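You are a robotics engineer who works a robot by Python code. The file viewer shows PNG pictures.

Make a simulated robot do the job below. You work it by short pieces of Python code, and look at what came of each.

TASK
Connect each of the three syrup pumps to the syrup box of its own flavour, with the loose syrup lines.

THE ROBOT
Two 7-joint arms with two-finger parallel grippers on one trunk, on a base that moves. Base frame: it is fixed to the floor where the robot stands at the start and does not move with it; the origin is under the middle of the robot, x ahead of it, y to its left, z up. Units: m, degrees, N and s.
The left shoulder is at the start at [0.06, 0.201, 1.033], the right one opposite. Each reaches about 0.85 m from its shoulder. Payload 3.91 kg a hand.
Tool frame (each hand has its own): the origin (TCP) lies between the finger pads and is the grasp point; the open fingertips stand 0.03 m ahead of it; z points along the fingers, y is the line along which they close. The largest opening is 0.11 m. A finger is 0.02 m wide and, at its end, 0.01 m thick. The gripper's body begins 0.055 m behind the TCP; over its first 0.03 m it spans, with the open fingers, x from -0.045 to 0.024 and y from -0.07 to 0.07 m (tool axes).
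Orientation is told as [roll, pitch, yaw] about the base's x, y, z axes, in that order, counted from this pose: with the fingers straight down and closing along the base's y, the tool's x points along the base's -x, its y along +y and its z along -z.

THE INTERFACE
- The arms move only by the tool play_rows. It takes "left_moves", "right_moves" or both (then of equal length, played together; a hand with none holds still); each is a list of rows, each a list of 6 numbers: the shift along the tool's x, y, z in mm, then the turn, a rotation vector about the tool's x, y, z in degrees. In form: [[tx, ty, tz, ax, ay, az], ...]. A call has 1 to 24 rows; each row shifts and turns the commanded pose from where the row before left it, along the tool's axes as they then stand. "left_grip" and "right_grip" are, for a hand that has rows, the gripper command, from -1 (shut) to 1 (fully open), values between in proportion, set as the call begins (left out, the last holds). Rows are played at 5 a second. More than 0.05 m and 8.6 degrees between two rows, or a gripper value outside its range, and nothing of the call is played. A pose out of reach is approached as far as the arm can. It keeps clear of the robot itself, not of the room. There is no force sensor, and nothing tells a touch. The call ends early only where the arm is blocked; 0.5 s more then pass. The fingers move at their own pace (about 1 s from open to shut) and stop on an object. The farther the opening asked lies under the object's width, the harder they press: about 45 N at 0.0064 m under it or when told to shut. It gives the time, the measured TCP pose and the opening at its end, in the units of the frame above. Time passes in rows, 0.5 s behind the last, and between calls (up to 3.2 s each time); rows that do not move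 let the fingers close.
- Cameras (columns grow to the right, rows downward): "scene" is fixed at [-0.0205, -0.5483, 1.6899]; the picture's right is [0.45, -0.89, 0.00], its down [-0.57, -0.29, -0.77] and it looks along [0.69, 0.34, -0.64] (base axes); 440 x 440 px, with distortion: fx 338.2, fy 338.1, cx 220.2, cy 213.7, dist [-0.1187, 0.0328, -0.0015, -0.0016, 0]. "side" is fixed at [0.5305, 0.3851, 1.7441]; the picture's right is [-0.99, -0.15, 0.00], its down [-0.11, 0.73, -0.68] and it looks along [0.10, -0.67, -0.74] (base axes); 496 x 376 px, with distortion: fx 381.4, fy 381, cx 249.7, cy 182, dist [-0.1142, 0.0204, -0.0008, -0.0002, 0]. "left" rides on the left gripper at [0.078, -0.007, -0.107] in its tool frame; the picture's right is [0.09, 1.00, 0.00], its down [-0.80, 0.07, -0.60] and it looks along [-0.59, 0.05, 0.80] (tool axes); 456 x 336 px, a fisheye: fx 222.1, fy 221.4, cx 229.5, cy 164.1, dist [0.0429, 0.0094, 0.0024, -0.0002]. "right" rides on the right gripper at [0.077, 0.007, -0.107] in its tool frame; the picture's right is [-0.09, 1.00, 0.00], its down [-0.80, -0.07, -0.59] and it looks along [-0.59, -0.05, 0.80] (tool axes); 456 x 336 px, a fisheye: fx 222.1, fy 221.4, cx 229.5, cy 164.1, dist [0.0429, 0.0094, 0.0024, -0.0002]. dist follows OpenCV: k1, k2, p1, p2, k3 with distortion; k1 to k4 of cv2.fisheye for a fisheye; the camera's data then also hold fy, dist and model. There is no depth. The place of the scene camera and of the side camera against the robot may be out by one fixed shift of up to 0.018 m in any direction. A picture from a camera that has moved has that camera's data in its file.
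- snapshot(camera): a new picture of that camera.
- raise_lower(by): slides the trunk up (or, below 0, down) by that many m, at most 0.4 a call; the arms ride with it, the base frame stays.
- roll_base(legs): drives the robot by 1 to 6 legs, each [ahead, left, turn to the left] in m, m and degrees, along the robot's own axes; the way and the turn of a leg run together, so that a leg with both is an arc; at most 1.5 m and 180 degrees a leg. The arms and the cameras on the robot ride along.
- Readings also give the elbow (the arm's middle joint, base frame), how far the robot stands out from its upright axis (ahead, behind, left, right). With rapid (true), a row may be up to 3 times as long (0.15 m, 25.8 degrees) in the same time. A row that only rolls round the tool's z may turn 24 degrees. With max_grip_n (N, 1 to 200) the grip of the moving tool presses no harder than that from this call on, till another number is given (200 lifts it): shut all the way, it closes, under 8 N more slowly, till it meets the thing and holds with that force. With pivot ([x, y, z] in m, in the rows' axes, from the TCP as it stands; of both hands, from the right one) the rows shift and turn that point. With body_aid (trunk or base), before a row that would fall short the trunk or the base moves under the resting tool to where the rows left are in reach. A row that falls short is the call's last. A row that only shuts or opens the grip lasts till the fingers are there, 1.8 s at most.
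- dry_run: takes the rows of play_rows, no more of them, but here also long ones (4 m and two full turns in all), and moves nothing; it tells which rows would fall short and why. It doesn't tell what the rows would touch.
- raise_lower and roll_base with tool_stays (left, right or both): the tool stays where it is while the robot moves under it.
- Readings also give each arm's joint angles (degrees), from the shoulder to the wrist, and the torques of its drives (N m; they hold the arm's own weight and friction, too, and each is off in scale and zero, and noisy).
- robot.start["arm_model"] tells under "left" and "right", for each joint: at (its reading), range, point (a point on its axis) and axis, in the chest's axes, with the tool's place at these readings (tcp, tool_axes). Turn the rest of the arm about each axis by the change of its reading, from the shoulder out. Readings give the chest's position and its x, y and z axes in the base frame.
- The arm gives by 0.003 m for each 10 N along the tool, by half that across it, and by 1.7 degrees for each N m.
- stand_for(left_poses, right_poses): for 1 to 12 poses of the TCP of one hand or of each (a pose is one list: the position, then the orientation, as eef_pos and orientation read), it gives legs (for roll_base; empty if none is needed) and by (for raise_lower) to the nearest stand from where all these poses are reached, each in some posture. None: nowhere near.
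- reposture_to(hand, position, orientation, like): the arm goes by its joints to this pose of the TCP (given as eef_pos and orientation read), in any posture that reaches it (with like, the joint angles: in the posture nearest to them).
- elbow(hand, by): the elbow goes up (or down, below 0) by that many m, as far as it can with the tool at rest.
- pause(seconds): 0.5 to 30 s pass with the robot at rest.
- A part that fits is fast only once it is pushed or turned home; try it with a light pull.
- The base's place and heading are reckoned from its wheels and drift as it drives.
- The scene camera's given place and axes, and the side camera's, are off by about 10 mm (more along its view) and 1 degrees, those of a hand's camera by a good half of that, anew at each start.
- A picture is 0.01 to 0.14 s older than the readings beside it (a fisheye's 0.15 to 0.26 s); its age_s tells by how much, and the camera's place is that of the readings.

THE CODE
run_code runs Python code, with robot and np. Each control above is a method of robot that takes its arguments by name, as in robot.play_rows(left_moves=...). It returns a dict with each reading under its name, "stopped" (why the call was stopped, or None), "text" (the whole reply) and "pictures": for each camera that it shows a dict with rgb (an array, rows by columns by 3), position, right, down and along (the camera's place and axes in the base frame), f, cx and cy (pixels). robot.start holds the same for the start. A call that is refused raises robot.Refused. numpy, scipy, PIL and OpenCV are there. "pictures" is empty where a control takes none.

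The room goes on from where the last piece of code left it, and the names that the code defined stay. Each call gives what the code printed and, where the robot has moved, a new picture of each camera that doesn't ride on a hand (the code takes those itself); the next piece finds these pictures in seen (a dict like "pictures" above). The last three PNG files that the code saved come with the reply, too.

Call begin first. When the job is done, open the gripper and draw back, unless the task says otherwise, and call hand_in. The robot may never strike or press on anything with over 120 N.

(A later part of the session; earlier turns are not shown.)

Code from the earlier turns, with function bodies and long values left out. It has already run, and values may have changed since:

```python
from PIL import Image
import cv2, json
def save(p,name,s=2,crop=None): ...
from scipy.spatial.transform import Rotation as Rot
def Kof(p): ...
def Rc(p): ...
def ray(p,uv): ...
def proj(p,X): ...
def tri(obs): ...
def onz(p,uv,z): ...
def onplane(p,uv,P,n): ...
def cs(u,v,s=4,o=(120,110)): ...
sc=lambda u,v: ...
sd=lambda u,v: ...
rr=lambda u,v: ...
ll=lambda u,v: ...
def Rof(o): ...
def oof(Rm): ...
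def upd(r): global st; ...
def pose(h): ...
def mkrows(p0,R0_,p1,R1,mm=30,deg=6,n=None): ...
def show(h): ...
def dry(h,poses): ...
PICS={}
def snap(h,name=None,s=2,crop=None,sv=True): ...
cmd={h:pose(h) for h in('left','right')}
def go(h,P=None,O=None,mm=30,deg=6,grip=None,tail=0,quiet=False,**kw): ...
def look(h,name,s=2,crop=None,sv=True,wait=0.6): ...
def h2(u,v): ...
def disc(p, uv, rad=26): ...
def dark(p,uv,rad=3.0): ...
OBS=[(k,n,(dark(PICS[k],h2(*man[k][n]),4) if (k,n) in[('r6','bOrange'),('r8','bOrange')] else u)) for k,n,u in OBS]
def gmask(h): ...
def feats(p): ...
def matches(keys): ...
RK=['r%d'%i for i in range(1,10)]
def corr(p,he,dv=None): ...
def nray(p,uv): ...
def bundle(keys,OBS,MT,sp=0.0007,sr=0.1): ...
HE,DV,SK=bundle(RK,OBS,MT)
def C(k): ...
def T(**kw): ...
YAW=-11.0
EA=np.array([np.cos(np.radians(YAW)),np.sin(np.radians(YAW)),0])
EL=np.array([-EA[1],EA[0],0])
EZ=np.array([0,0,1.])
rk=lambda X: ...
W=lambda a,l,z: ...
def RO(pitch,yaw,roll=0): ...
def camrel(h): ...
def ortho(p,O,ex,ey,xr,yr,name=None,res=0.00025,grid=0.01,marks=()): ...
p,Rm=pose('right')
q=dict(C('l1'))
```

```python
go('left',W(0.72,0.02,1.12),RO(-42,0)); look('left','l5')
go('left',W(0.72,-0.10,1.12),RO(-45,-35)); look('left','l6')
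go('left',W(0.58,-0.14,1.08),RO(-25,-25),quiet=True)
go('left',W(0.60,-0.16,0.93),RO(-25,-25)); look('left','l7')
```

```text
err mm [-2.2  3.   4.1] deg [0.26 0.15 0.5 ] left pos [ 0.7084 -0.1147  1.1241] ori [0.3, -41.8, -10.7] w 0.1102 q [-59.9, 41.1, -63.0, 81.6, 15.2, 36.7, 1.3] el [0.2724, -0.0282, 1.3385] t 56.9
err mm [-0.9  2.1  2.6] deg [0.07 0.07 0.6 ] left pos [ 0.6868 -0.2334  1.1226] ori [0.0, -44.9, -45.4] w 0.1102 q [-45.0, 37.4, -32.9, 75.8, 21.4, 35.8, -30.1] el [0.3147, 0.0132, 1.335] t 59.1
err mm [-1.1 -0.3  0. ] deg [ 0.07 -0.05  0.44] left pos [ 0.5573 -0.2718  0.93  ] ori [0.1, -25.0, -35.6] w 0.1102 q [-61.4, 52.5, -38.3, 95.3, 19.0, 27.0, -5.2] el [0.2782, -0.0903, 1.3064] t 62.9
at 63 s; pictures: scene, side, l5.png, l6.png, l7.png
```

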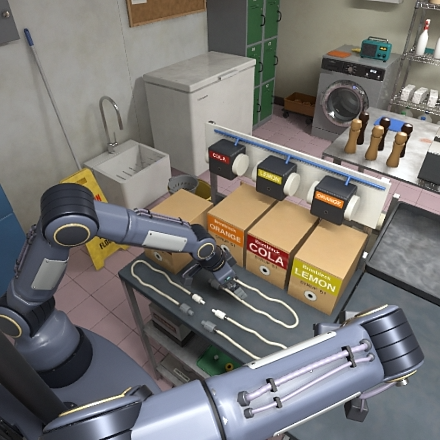

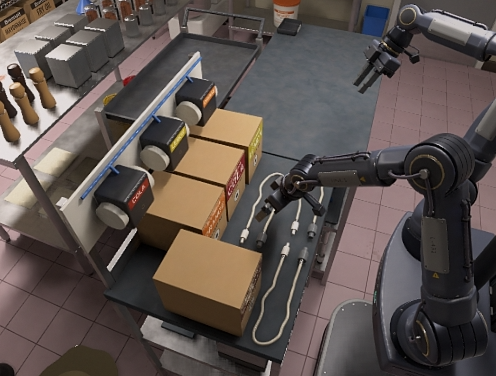

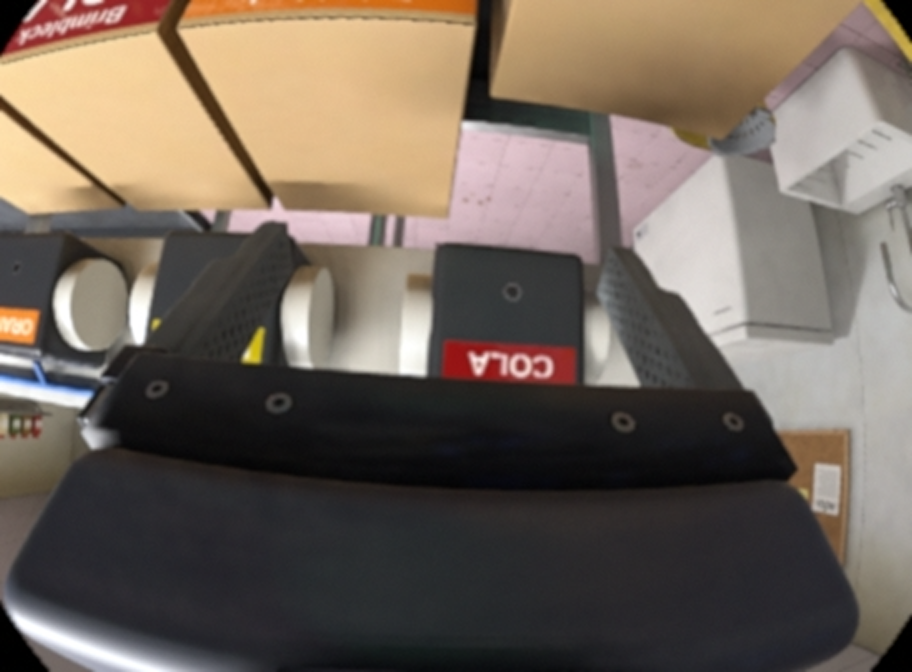

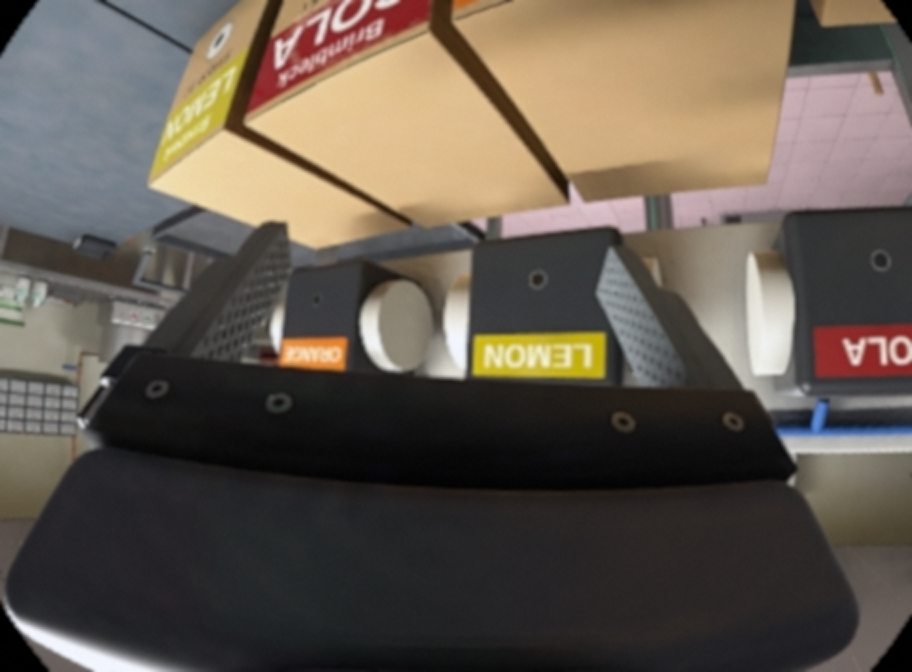

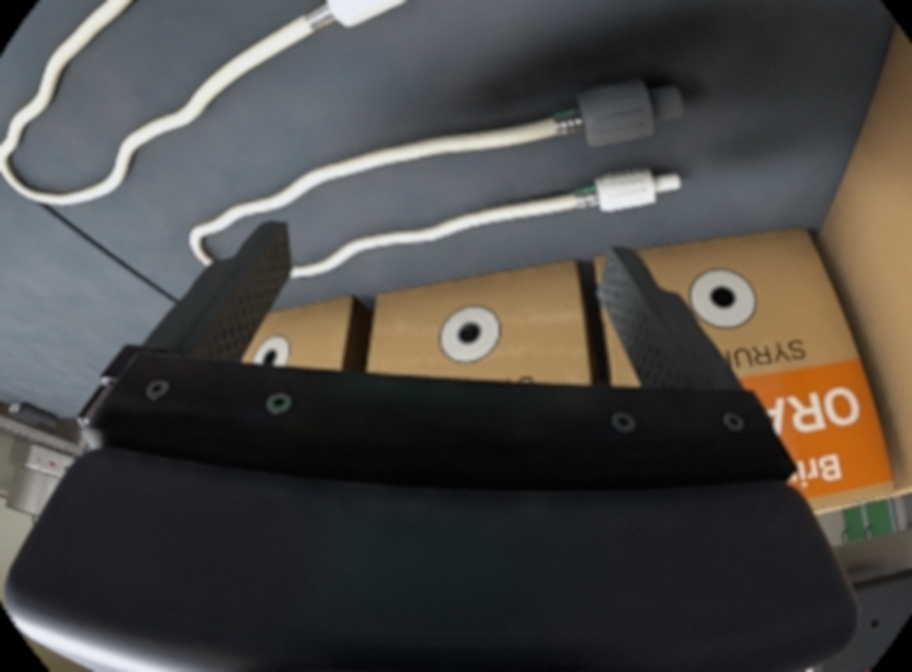

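```python
manL={'l1':{'bLemon':(609,97),'bCola':(670,31),'pLemon':(834,234),'pOrange':(712,251)},
'l3':{'bLemon':(456,312),'bCola':(565,240),'bOrange':(719,137)},
'l4':{'bLemon':(164,118),'bCola':(332,117),'bOrange':(518,131)},
'l5':{'pCola':(512,292),'pOrange':(16,268)},'l6':{'pLemon':(537,280),'pCola':(880,261),'pOrange':(316,299),'bLemon':(219,40)},
'l7':{'bCola':(470,334),'bOrange':(722,297),'pCola':(875,624)}}
OBS=[o for o in OBS if o[0][0]=='r']
for k,d in manL.items():
    for n,uv in d.items():
        uv=h2(*uv)
        if n[0]=='b':
            u,ax=disc(PICS[k],uv); ud=dark(PICS[k],uv,3 if k in('l1','l6') else 4.5)
            if np.linalg.norm(u-ud)>1: u=ud
        else: u=dark(PICS[k],dark(PICS[k],uv))
        print(k,n,u-uv,proj(PICS[k],SK[n])-u)
        OBS.append((k,n,u))
OBS=[o for o in OBS if (o[0],o[1])!=('l1','pOrange')]
LK=['l1','l3','l4','l5','l6','l7']
MT=matches(RK+LK);print(len(MT))
HE,DV,SK=bundle(RK+LK,OBS,MT)
for n,X in SK.items(): print(n,rk(X))
```

```text
l1 bLemon [-0.2552 -0.7339] [3.411 4.365]
l1 bCola [-0.4702 -0.7118] [3.4136 5.1695]
l1 pLemon [-0.0428 -0.489 ] [2.4988 5.2381]
l1 pOrange [0.1543 2.6575] [2.707  4.3573]
l3 bLemon [-0.1962 -0.3047] [4.1945 4.2569]
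l3 bCola [ 0.1044 -0.0102] [3.8721 5.3637]
l3 bOrange [ 0.0304 -0.1566] [3.1022 6.6579]
l4 bLemon [ 0.0492 -0.1522] [4.8019 4.5068]
l4 bCola [ 0.2027 -0.0591] [4.546  4.9696]
l4 bOrange [-0.0649 -0.0305] [3.954  5.0312]
l5 pCola [-0.0623 -0.4268] [3.7822 6.4888]
l5 pOrange [-0.0643 -0.3076] [5.4877 4.6964]
l6 pLemon [ 0.0876 -0.4815] [4.2493 5.9982]
l6 pCola [ 0.3315 -0.6248] [0.6914 7.5878]
l6 pOrange [0.0785 0.1255] [4.56   4.2218]
l6 bLemon [ 0.1702 -0.3876] [4.0725 4.937 ]
l7 bCola [-0.2308 -0.1454] [3.416  5.5423]
l7 bOrange [0.2502 0.0127] [0.9438 6.8973]
l7 pCola [-0.3964 -0.3114] [-1.2193  3.3111]
861
right he mm [-0.1912 -2.3203 -0.6906] deg [-0.1443 -0.515   0.1541] sd [0.6345 1.1772 0.875 ] [0.0838 0.1046 0.0758]
left he mm [3.0753 6.7464 4.6953] deg [-0.1868  0.5509  0.183 ] sd [0.641  1.2763 0.7206] [0.0889 0.1153 0.0719]
rms px 0.11788275830687113 epi 0.42000311890281644 dv rms [0.3784 0.4558 0.6203 0.0475 0.0488 0.0551]
bCola [ 0.6817 -0.3354  0.8659] [0.7281 0.6662 1.59  ]
bLemon [ 0.6469 -0.493   0.866 ] [0.8397 0.7735 1.6435]
bOrange [ 0.7113 -0.1821  0.8659] [0.8148 0.6317 1.622 ]
pCola [ 0.8499 -0.0948  1.0792] [1.3434 0.7407 1.4366]
pLemon [ 0.8146 -0.2818  1.0791] [0.7849 0.7084 1.4248]
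pOrange [ 0.7778 -0.4688  1.0793] [0.9396 0.7796 1.507 ]
bCola [ 0.7331 -0.1992  0.8659]
bLemon [ 0.7291 -0.3605  0.866 ]
bOrange [ 0.733  -0.043   0.8659]
pCola [0.8523 0.0691 1.0792]
pLemon [ 0.8534 -0.1212  1.0791]
pOrange [ 0.853  -0.3118  1.0793]
at 63 s; pictures: none, as the robot has not moved
```

```python
def toolcam(h,rgb):
    t,Rm=camrel(h);p=dict(PICS['r1' if h=='right' else 'l1']);p['position']=t;p['right'],p['down'],p['along']=Rm.T;p['rgb']=rgb
    return corr(p,HE[h])
def overlay(p,segs,crop,s=6,gam=1):
    im=p['rgb'][crop[1]:crop[3],crop[0]:crop[2]]
    im=(255*(im/255.)**gam).astype(np.uint8)
    im=cv2.resize(im,None,fx=s,fy=s,interpolation=cv2.INTER_CUBIC)
    for pts,col in segs:
        u=(proj(p,pts).reshape(-1,2)-crop[:2]+.5)*s-.5
        if len(u)==1: cv2.drawMarker(im,tuple(np.round(u[0]).astype(int)),col,cv2.MARKER_CROSS,10,1)
        else: cv2.polylines(im,[np.round(u*16).astype(np.int32)],False,col,1,cv2.LINE_AA,4)
    return im
def fingers(w):
    S=[]
    for sg in(-1,1):
        y=sg*w/2;y2=sg*(w/2+0.01)
        S+=[(np.array([[-.01,y,-.03],[-.01,y,0],[-.01,y,.03],[.01,y,.03],[.01,y,0],[.01,y,-.03]]),(255,0,0)),(np.array([[.01,y,.03],[.01,y2,.03],[.01,y2,.01]]),(0,255,0))]
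    return S
a=overlay(toolcam('right',PICS['r7']['rgb']),fingers(.11),(100,100,360,200),4,.7)
b=overlay(toolcam('left',PICS['l4']['rgb']),fingers(.11),(100,100,360,200),4,.7)
Image.fromarray(np.vstack([a,b])).save('f.png')
# top view: x = -l (right), y = a (ahead)
def top(k,z,lr,ar,name=None,res=0.00025,grid=0.01):
    return ortho(C(k),[0,0,z],-EL,EA,(-lr[1],-lr[0]),ar,name,res,grid)
top('r9',0.8325,(-0.22,-0.04),(0.58,0.72),'t1',res=0.0002)
top('r7',0.8355,(-0.24,-0.02),(0.46,0.58),'t2',res=0.0002);
```

```text
at 63 s; pictures: f.png, t1.png, t2.png
```

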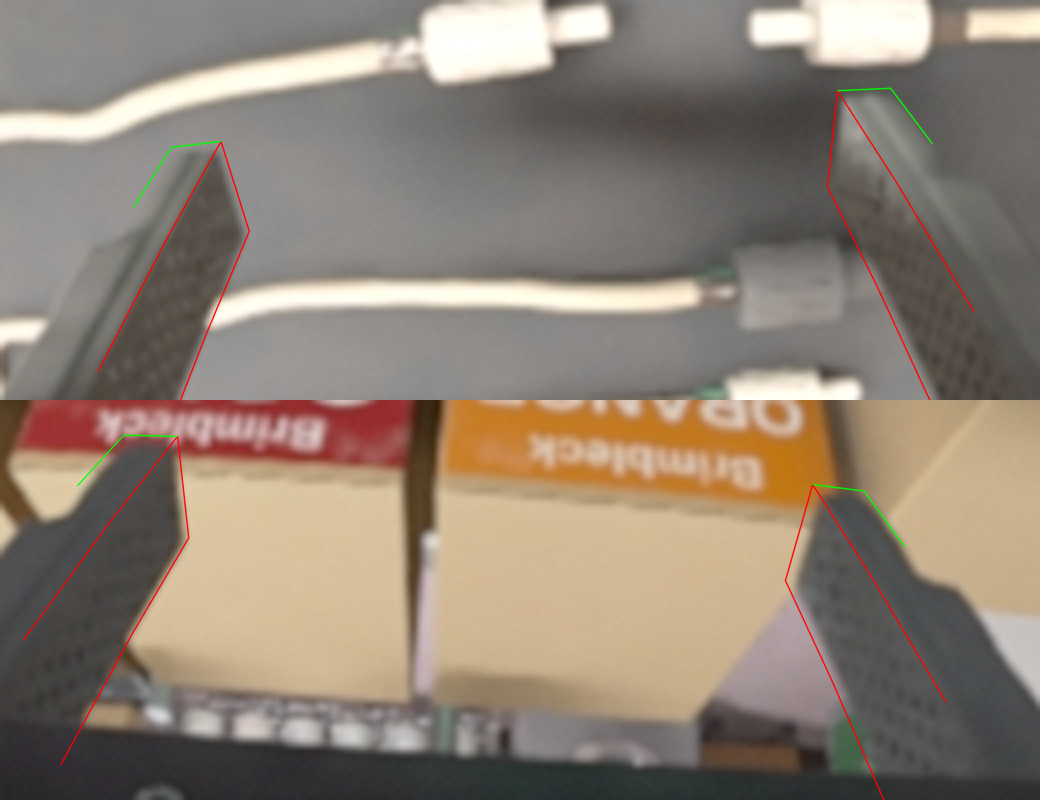

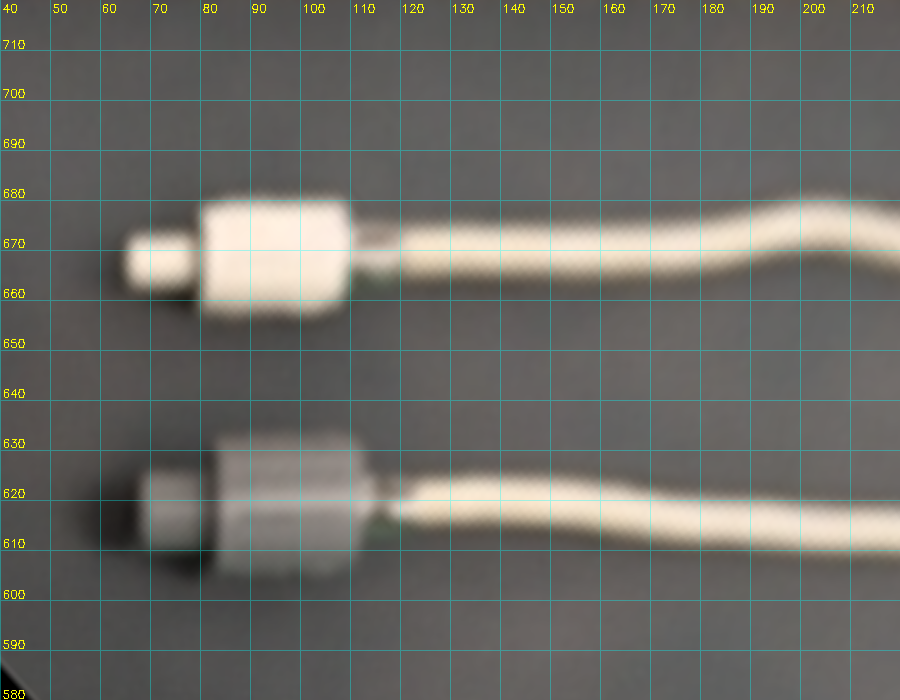

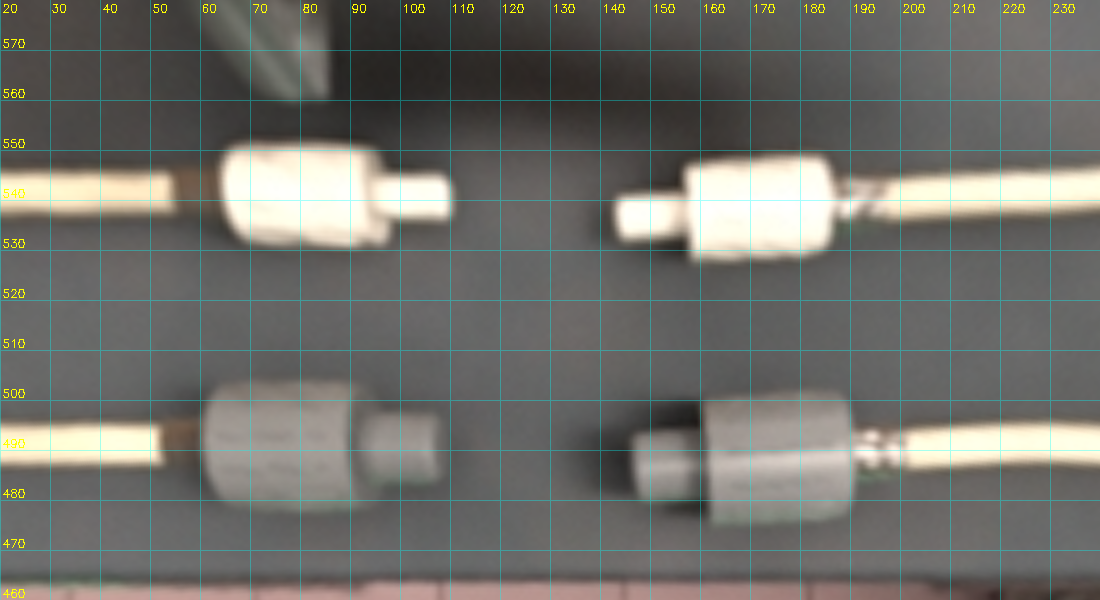

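```python
PICS['l2']['cam']='left'
q=dict(C('l2'));q['rgb']=(255*(q['rgb']/255.)**0.6).astype(np.uint8)
p=np.array([0.4414,-0.3527,1.0998]);Rm=Rof([0.2,-40.1,79.0])
ortho(q,p-0.024*Rm[:,0],Rm[:,1],-Rm[:,2],(-0.1,0.1),(-0.05,0.15),'o1',grid=0.01);
go('left',W(0.56,-0.10,1.10),RO(-25,-40),quiet=True)
go('left',W(0.50,0.14,1.15),RO(-25,-60))
```

```text
err mm [-2.7  0.4  1. ] deg [0.03 0.2  0.62] left pos [0.5148 0.0424 1.151 ] ori [-0.2, -24.9, -70.3] w 0.1102 q [-57.4, -5.6, -50.3, 96.7, -4.3, 74.6, -53.9] el [0.1936, 0.2312, 1.3386] t 68.2
at 68 s; pictures: scene, side, o1.png
```

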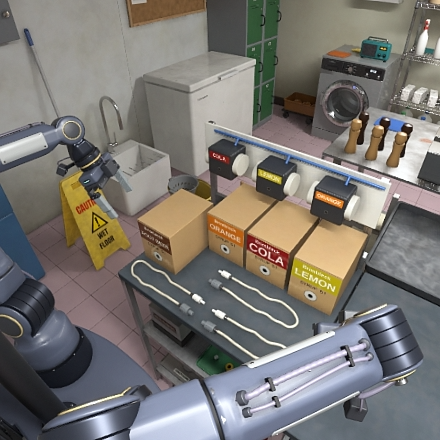

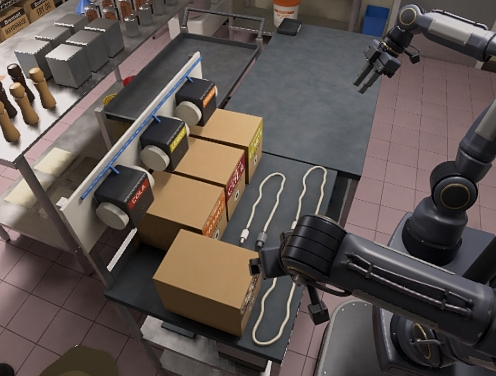

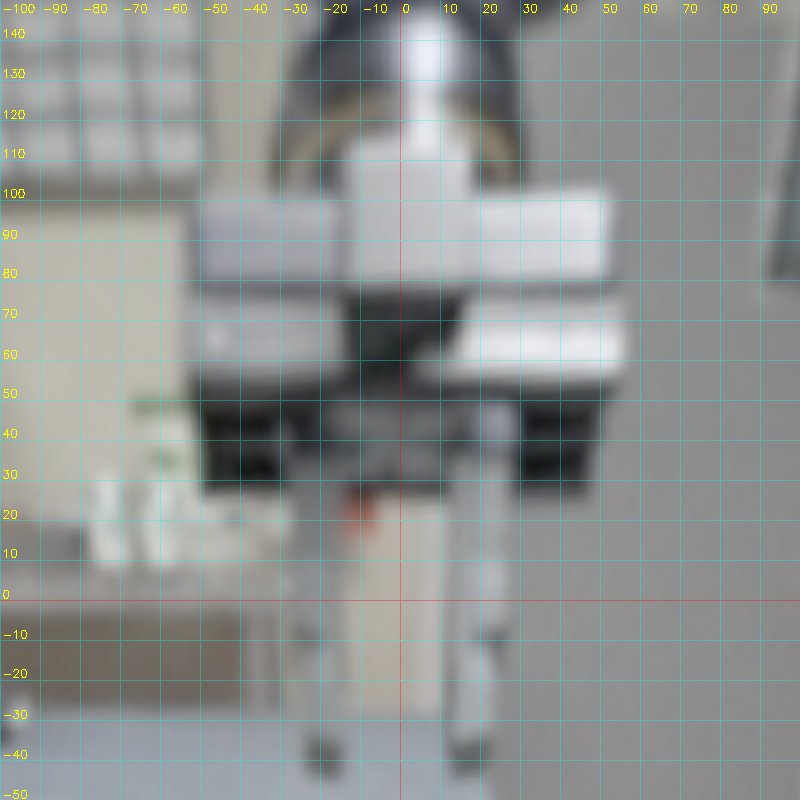

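```python
G=lambda w:float(np.clip(w/0.055-1,-1,1))
ZT=0.8225
def hd(y): return np.array([np.cos(np.radians(YAW+y)),np.sin(np.radians(YAW+y)),0])
def grasp_pose(a,l,head,pitch=-35,ahead=0.015,clear=0.0025):
    d=0.03*np.cos(np.radians(pitch))+0.01*abs(np.sin(np.radians(pitch)))
    return W(a,l,ZT+clear+d)-ahead*hd(head),RO(pitch,head)
gp,gR=grasp_pose(0.669,-0.095,86)
print(dry('right',[(W(0.6,-0.2,1.1),gR),(gp+[0,0,0.2],gR),(gp+[0,0,0.1],gR),(gp,gR),(gp+[0,0,0.2],gR),(W(0.7,-0.2,1.1),RO(-35,0)),(W(0.83,-0.312,1.1),RO(-35,0))]))
go('right',W(0.58,-0.25,1.12),gR,grip=G(0.04))
go('right',gp+[0,0,0.19]-0.015*EA,gR)
go('right',gp+[0,0,0.085]-0.012*EA,gR,mm=15)
look('right','a1'); look('left','a1l',wait=0)
```

```text
every row is in reach
err mm [ 2.1 -2.4  0.9] deg [0.14 0.13 0.21] right pos [ 0.5237 -0.3585  1.1209] ori [0.2, -35.1, 75.1] w 0.0399 q [-13.2, 18.8, -16.1, 81.1, 20.5, 80.0, -92.3] el [0.1894, -0.4126, 1.343] t 70.9
err mm [-2.1 -2.3 -0.1] deg [0.14 0.13 0.11] right pos [ 0.6179 -0.2348  1.0452] ori [0.2, -35.1, 75.0] w 0.0399 q [-19.8, 37.8, -10.7, 74.2, 23.0, 65.1, -84.3] el [0.2895, -0.3736, 1.3097] t 73.1
err mm [-2. -2. -1.] deg [0.14 0.13 0.11] right pos [ 0.6209 -0.2351  0.9393] ori [0.2, -35.1, 75.0] w 0.0399 q [-14.8, 45.7, -9.0, 81.1, 26.8, 52.2, -94.4] el [0.3271, -0.3812, 1.2773] t 75.1
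at 76 s; pictures: scene, side, a1.png, a1l.png
```

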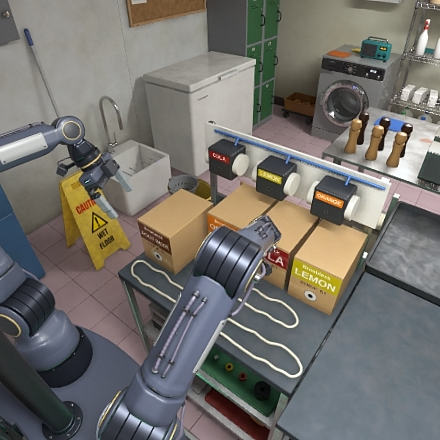

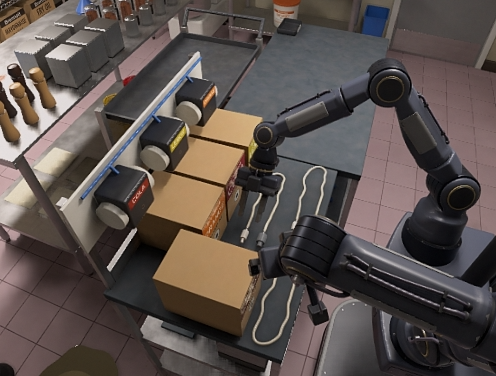

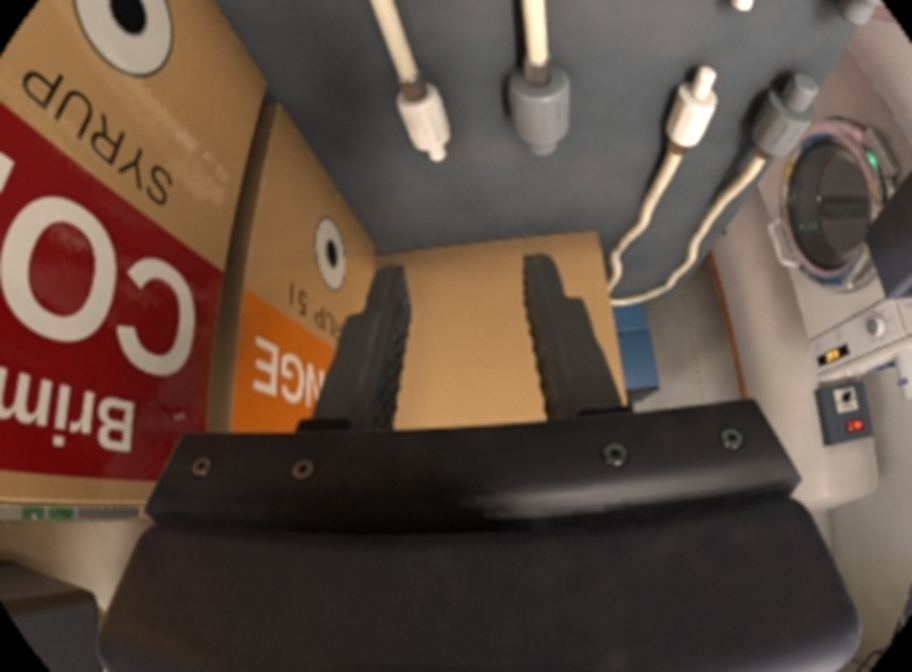

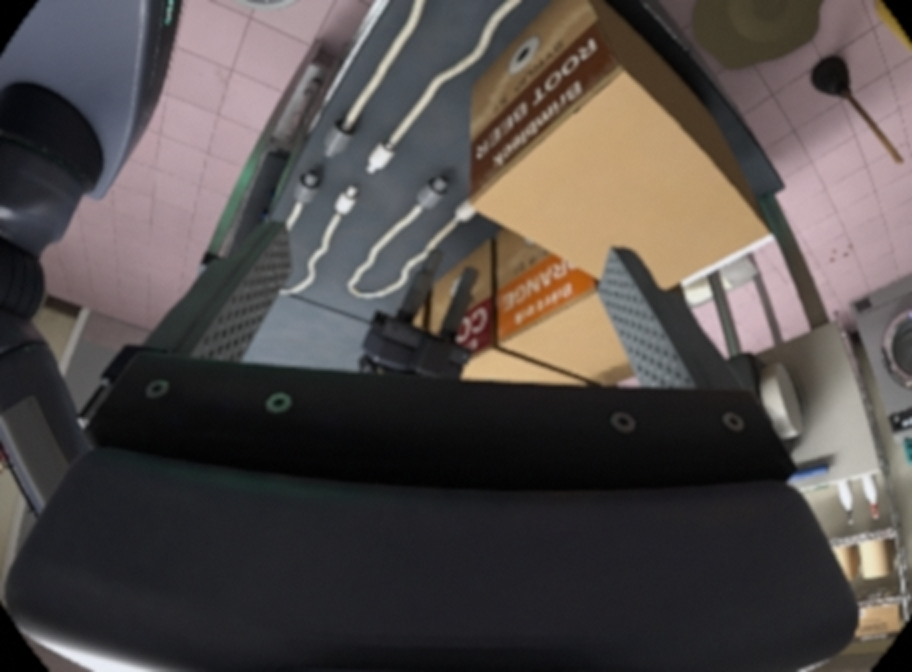

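```python
def sync(h,al=0.6):
    p,Rm=pose(h);c,Rcm=cmd[h]
    cmd[h]=(c+al*(p-c),Rot.from_rotvec(al*Rot.from_matrix(Rm@Rcm.T).as_rotvec()).as_matrix()@Rcm)
sync('right',0.8);sync('left',0.6)
a=top('a1',0.8325,(-0.14,-0.05),(0.60,0.70),res=0.0002)
go('right',gp+[0,0,0.03]-0.002*EA,gR,mm=10)
look('right','a2')
b=top('a2',0.8325,(-0.14,-0.05),(0.60,0.70),res=0.0002)
Image.fromarray(np.hstack([a,b])).save('t1.png'); print(rk(pose('right')[0]),rk(gp))
```

```text
err mm [ 0.1 -2.   2.4] deg [-0.05  0.18  0.11] right pos [ 0.6328 -0.237   0.8877] ori [0.2, -34.9, 75.0] w 0.0399 q [-12.2, 52.5, -8.5, 79.0, 29.0, 48.6, -98.9] el [0.3547, -0.3792, 1.2478] t 77.3
[ 0.6661 -0.1118  0.888 ] [ 0.668  -0.11    0.8553]
at 78 s; pictures: scene, side, a2.png, t1.png
```

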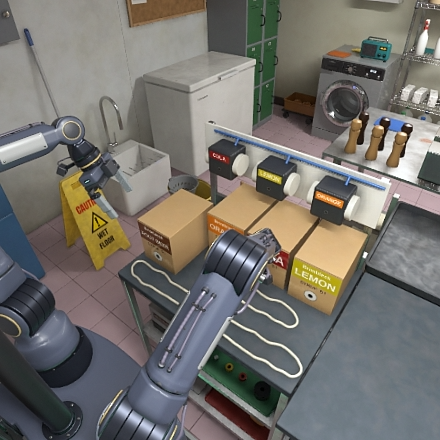

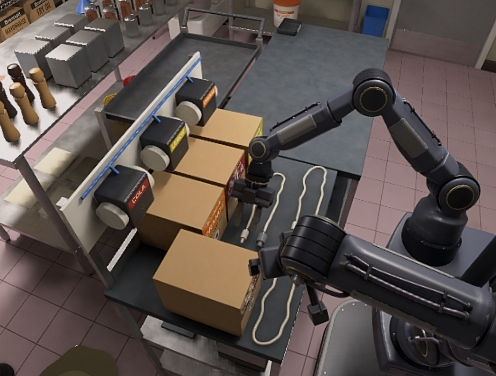

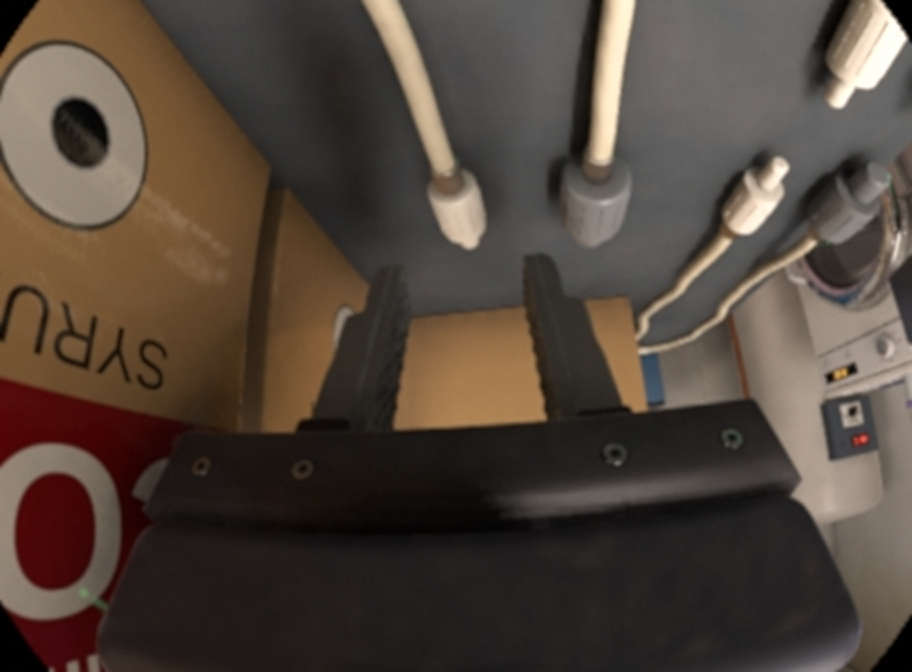

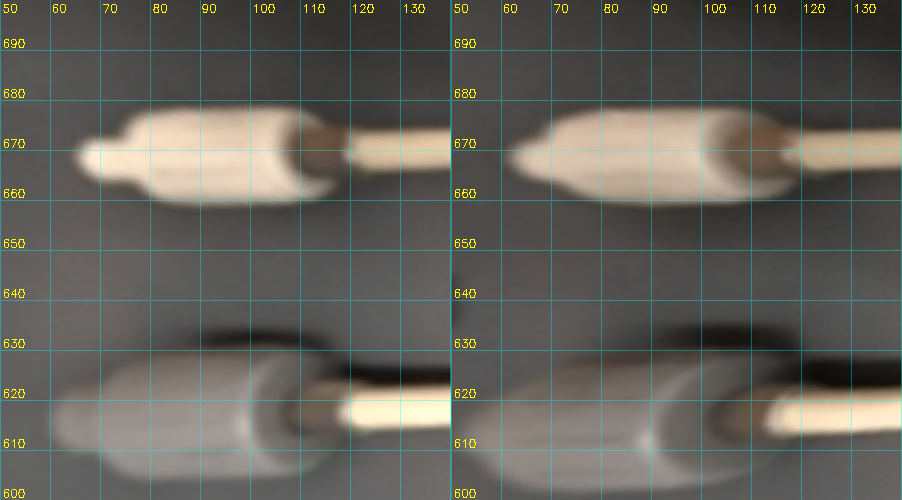

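```python
def circ(c,ax,r,n=32):
    ax=np.array(ax,float);ax/=np.linalg.norm(ax);u=np.cross(ax,[0.3,0.2,1] if abs(ax[2])<.9 else [1,0,0]);u/=np.linalg.norm(u);v=np.cross(ax,u)
    t=np.linspace(0,2*np.pi,n+1)[:,None];return np.array(c)+r*(np.cos(t)*u+np.sin(t)*v)
DIM={'w':(0.0095,0.0045,0.028,0.015),'g':(0.013,0.007,0.028,0.015)}
def plugsegs(c,ax,kind):
    r,rs,Lb,Ls=DIM[kind];ax=np.array(ax)/np.linalg.norm(ax)
    return [(circ(c-ax*Lb/2,ax,r),(255,0,0)),(circ(c+ax*Lb/2,ax,r),(0,255,0)),(circ(c+ax*(Lb/2+Ls),ax,rs),(0,128,255))]
go('right',gp,gR,mm=8)
p=look('right','a3',sv=False);print(rk(pose('right')[0]))
Image.fromarray(overlay(C('a3'),plugsegs(W(0.669,-0.095,0.8325),hd(92),'w'),(170,80,300,190),8)).save('z.png')
```

```text
err mm [ 1.7 -0.2  1.5] deg [0.16 0.21 0.17] right pos [ 0.6364 -0.2356  0.8568] ori [0.3, -35.1, 75.0] w 0.0399 q [-10.4, 55.9, -7.2, 78.5, 29.5, 45.9, -101.1] el [0.3687, -0.3796, 1.2302] t 79.0
[ 0.6694 -0.1097  0.8568]
at 80 s; pictures: scene, side, z.png
```

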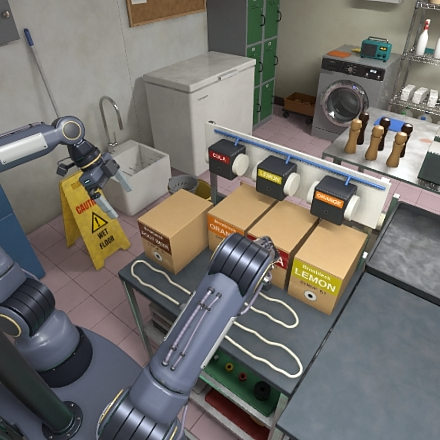

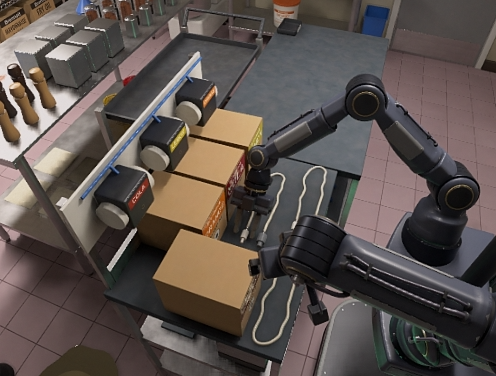

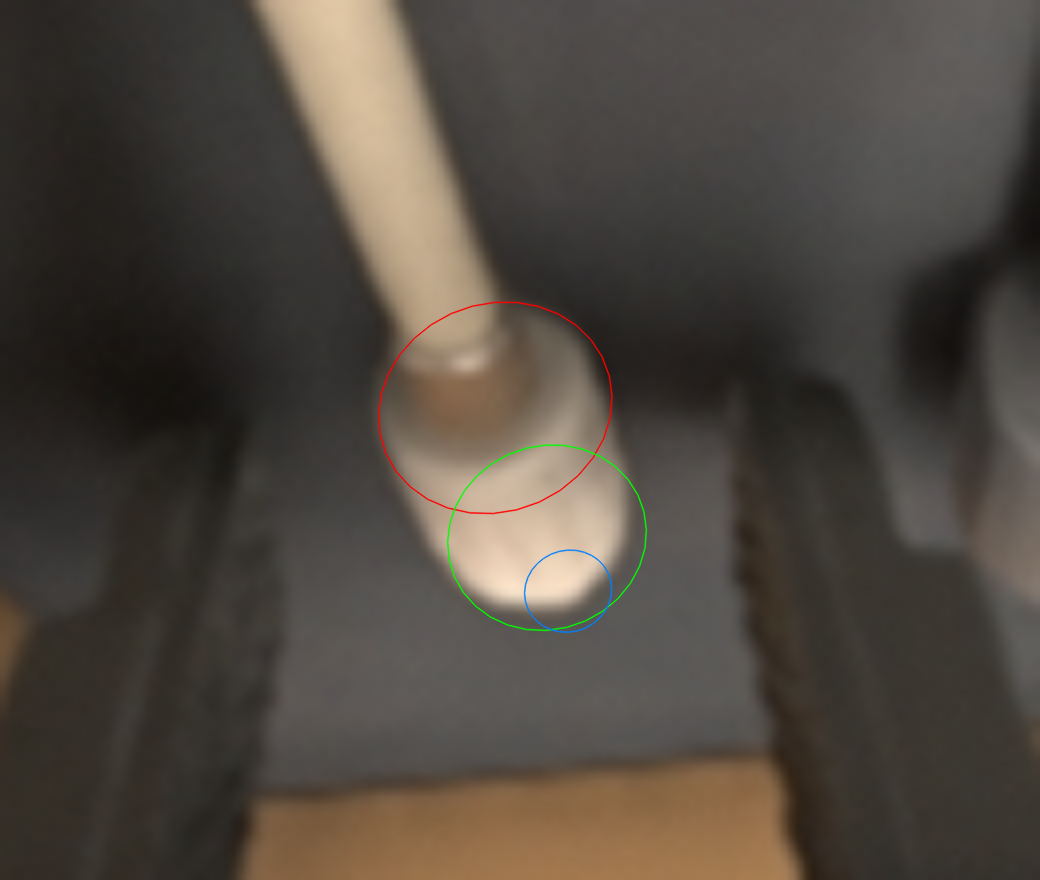

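```python
def grip(h,w=None,g=None,**kw):
    g=G(w) if g is None else g
    r=upd(robot.play_rows(**{h+'_moves':[[0.]*6],h+'_grip':g},**kw));show(h);return r
go('right',gp+[0,0,-0.0025],gR,mm=8)
grip('right',g=-1)
look('right','a4',sv=False)
go('right',gp+[0,0,0.04]-0.01*EA,gR,mm=10)
look('right','a5')
cr=(170,80,300,190)
Image.fromarray(np.hstack([overlay(C(k),[],cr,5) for k in('a4','a5')])).save('z.png')
```

```text
err mm [0.3 0.3 0.1] deg [0.14 0.13 0.11] right pos [ 0.635  -0.2351  0.8529] ori [0.2, -35.1, 75.0] w 0.0399 q [-10.3, 56.2, -7.1, 78.7, 29.5, 45.5, -101.2] el [0.3695, -0.38, 1.2277] t 80.1
right pos [ 0.6351 -0.2353  0.8532] ori [0.3, -35.1, 75.0] w 0.0159 q [-10.3, 56.2, -7.2, 78.6, 29.5, 45.6, -101.2] el [0.3695, -0.38, 1.2277] t 80.9
err mm [0.9 0.5 0.2] deg [0.16 0.21 0.17] right pos [ 0.6258 -0.233   0.8955] ori [0.3, -35.1, 75.0] w 0.0159 q [-12.5, 50.6, -7.7, 81.0, 28.1, 48.0, -97.8] el [0.3523, -0.3775, 1.2548] t 82.9
at 84 s; pictures: scene, side, a5.png, z.png
```

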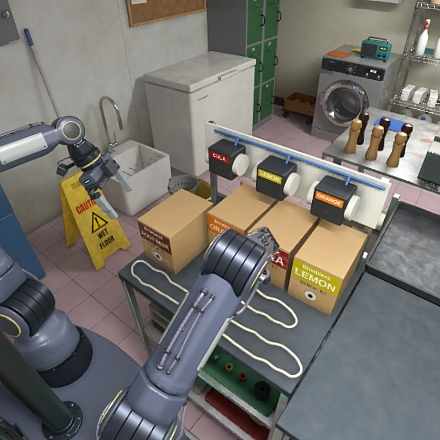

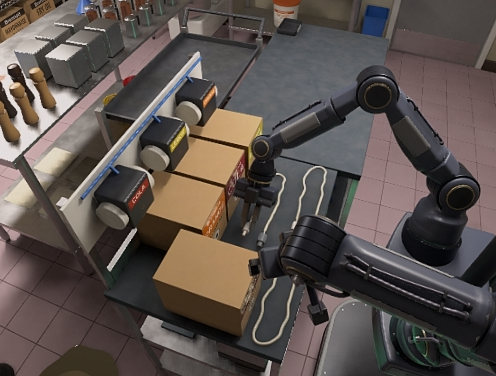

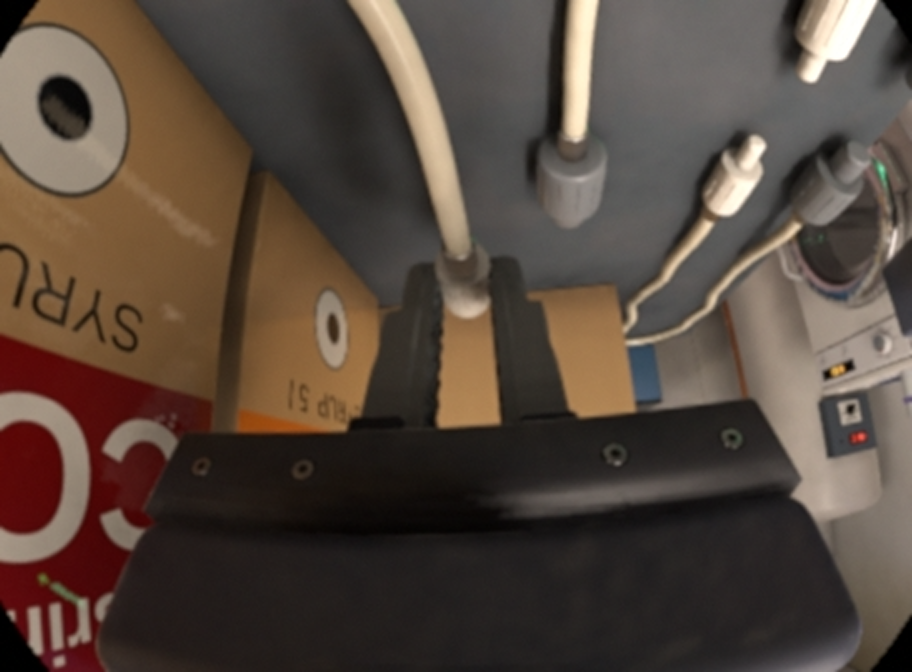

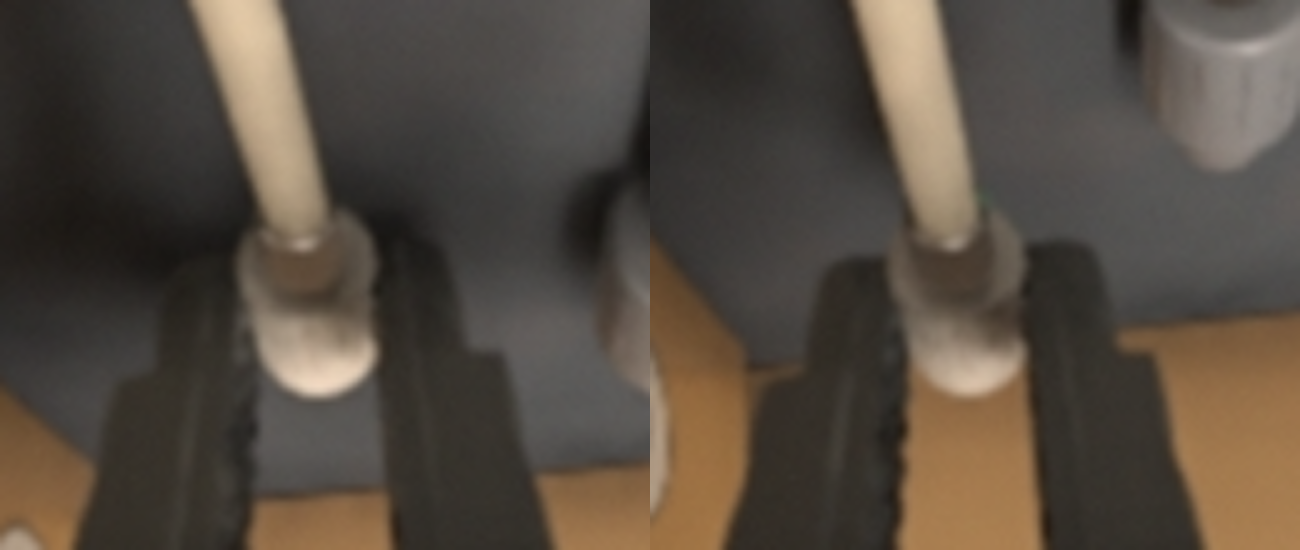

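```python
go('right',W(0.645,-0.14,0.98),gR,mm=20,quiet=True)
go('right',W(0.635,-0.20,1.06),RO(-35,70),mm=20,quiet=True)
go('right',W(0.68,-0.30,1.10),RO(-35,0),mm=20,deg=5)
go('right',W(0.76,-0.312,1.10),RO(-35,0),mm=15)
look('right','a6')
print(dry('left',[(W(0.58,0.0,1.15),RO(-50,-60)),(W(0.72,-0.17,1.09),RO(-55,-60))]))
```

```text
err mm [1.6 1.8 2.7] deg [ 0.08 -0.02  0.16] right pos [ 0.6119 -0.4224  1.1027] ori [0.1, -35.0, -10.9] w 0.016 q [-45.9, 25.5, -50.4, 88.3, 1.0, 39.1, -2.6] el [0.198, -0.3321, 1.3563] t 90.4
err mm [-0.5  2.   1.1] deg [ 0.08 -0.02  0.26] right pos [ 0.686  -0.4493  1.1011] ori [0.1, -35.0, -10.8] w 0.016 q [-31.5, 37.3, -43.9, 68.8, 10.5, 45.8, -9.3] el [0.2767, -0.3344, 1.3217] t 92.1
every row is in reach
at 93 s; pictures: scene, side, a6.png
```

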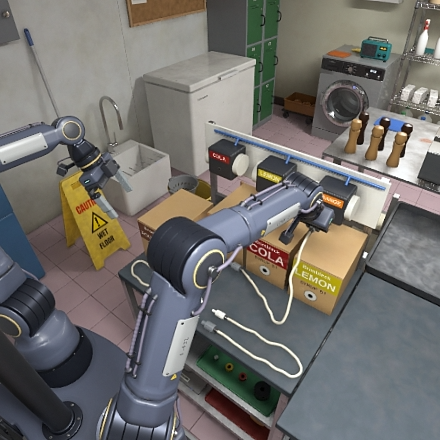

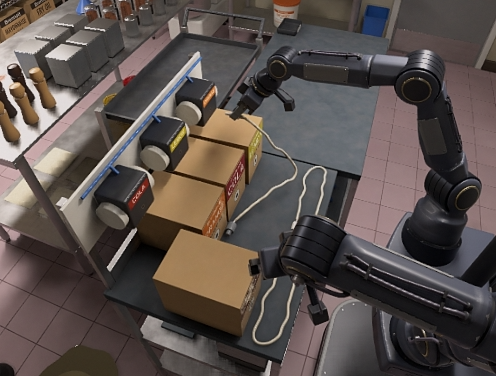

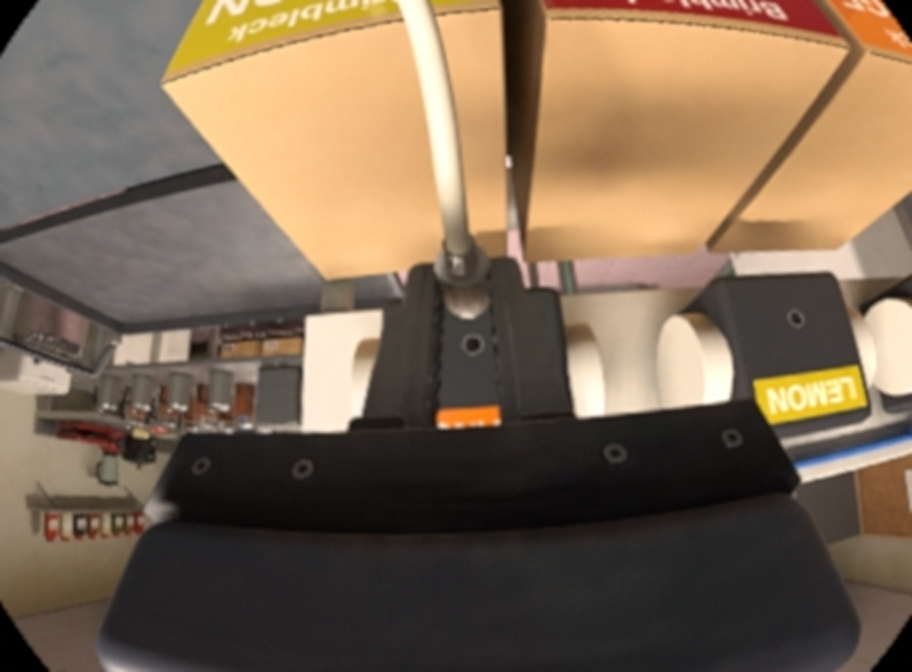

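```python
print(dry('left',[(W(0.58,0.03,1.15),RO(-60,-62)),(W(0.74,-0.19,1.125),RO(-72,-62))]))
go('left',W(0.58,0.03,1.15),RO(-60,-62),grip=G(0.012),quiet=True)
go('left',W(0.72,-0.17,1.125),RO(-72,-62),mm=20)
look('left','a6l')
```

```text
every row is in reach
err mm [-1.3  1.4  0.7] deg [-0.05 -0.18 -0.12] left pos [ 0.673  -0.3029  1.1257] ori [0.5, -72.1, -73.6] w 0.0116 q [-42.0, 45.3, -38.5, 79.2, 92.9, 49.8, -105.7] el [0.342, -0.0153, 1.3093] t 99.3
at 100 s; pictures: scene, side, a6l.png
```

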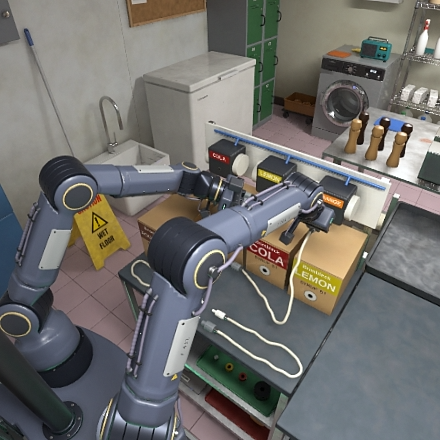

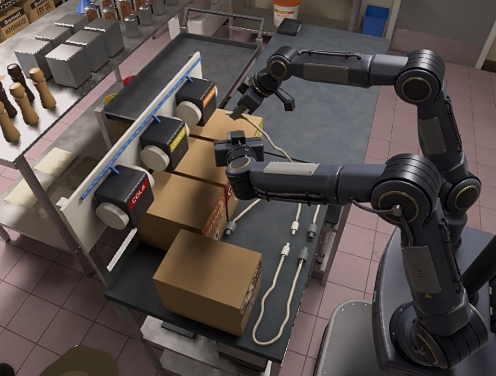

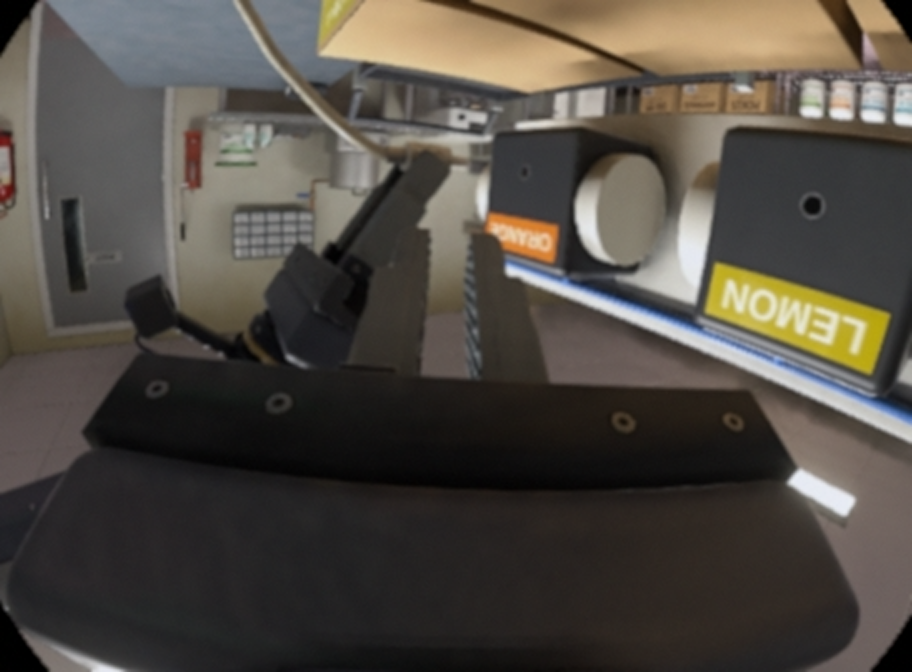

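```python
sync('right',0.5)
go('right',W(0.797,-0.312,1.101),RO(-35,0),mm=10)
go('left',W(0.765,-0.215,1.13),RO(-68,-60),mm=15)
look('left','a7l',sv=False);look('right','a7',sv=False,wait=0)
def sideview(k,sock,name=None,res=0.0001,xr=(-0.08,0.02),yr=(-0.025,0.025),gam=0.7,grid=0.005):
    q=dict(C(k));q['rgb']=(255*(q['rgb']/255.)**gam).astype(np.uint8)
    return ortho(q,sock,EA,EZ,xr,yr,name,res,grid)
def backview(k,sock,name=None,res=0.0001,xr=(-0.025,0.025),yr=(-0.025,0.025),gam=0.7,grid=0.005):
    q=dict(C(k));q['rgb']=(255*(q['rgb']/255.)**gam).astype(np.uint8)
    return ortho(q,sock,-EL,EZ,xr,yr,name,res,grid)
sideview('a7l',SK['pOrange'],'s1');backview('a7',SK['pOrange'],'s2',xr=(-0.03,0.03),yr=(-0.05,0.02)); save(PICS['a7l'],'a7l')
```

```text
err mm [0.6 1.2 0.5] deg [ 0.16 -0.03  0.31] right pos [ 0.7234 -0.4571  1.1015] ori [0.2, -35.0, -10.8] w 0.016 q [-26.2, 43.2, -41.5, 57.9, 12.5, 50.0, -9.3] el [0.3094, -0.3375, 1.2976] t 101.2
err mm [-0.8  0.4  2.4] deg [-0.11  0.    0.21] left pos [ 0.7091 -0.3566  1.1324] ori [-0.1, -68.1, -70.7] w 0.0116 q [-41.9, 55.1, -40.4, 61.0, 85.0, 47.2, -87.3] el [0.3611, -0.0582, 1.2796] t 102.6
at 103 s; pictures: scene, side, s1.png, s2.png, a7l.png
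```

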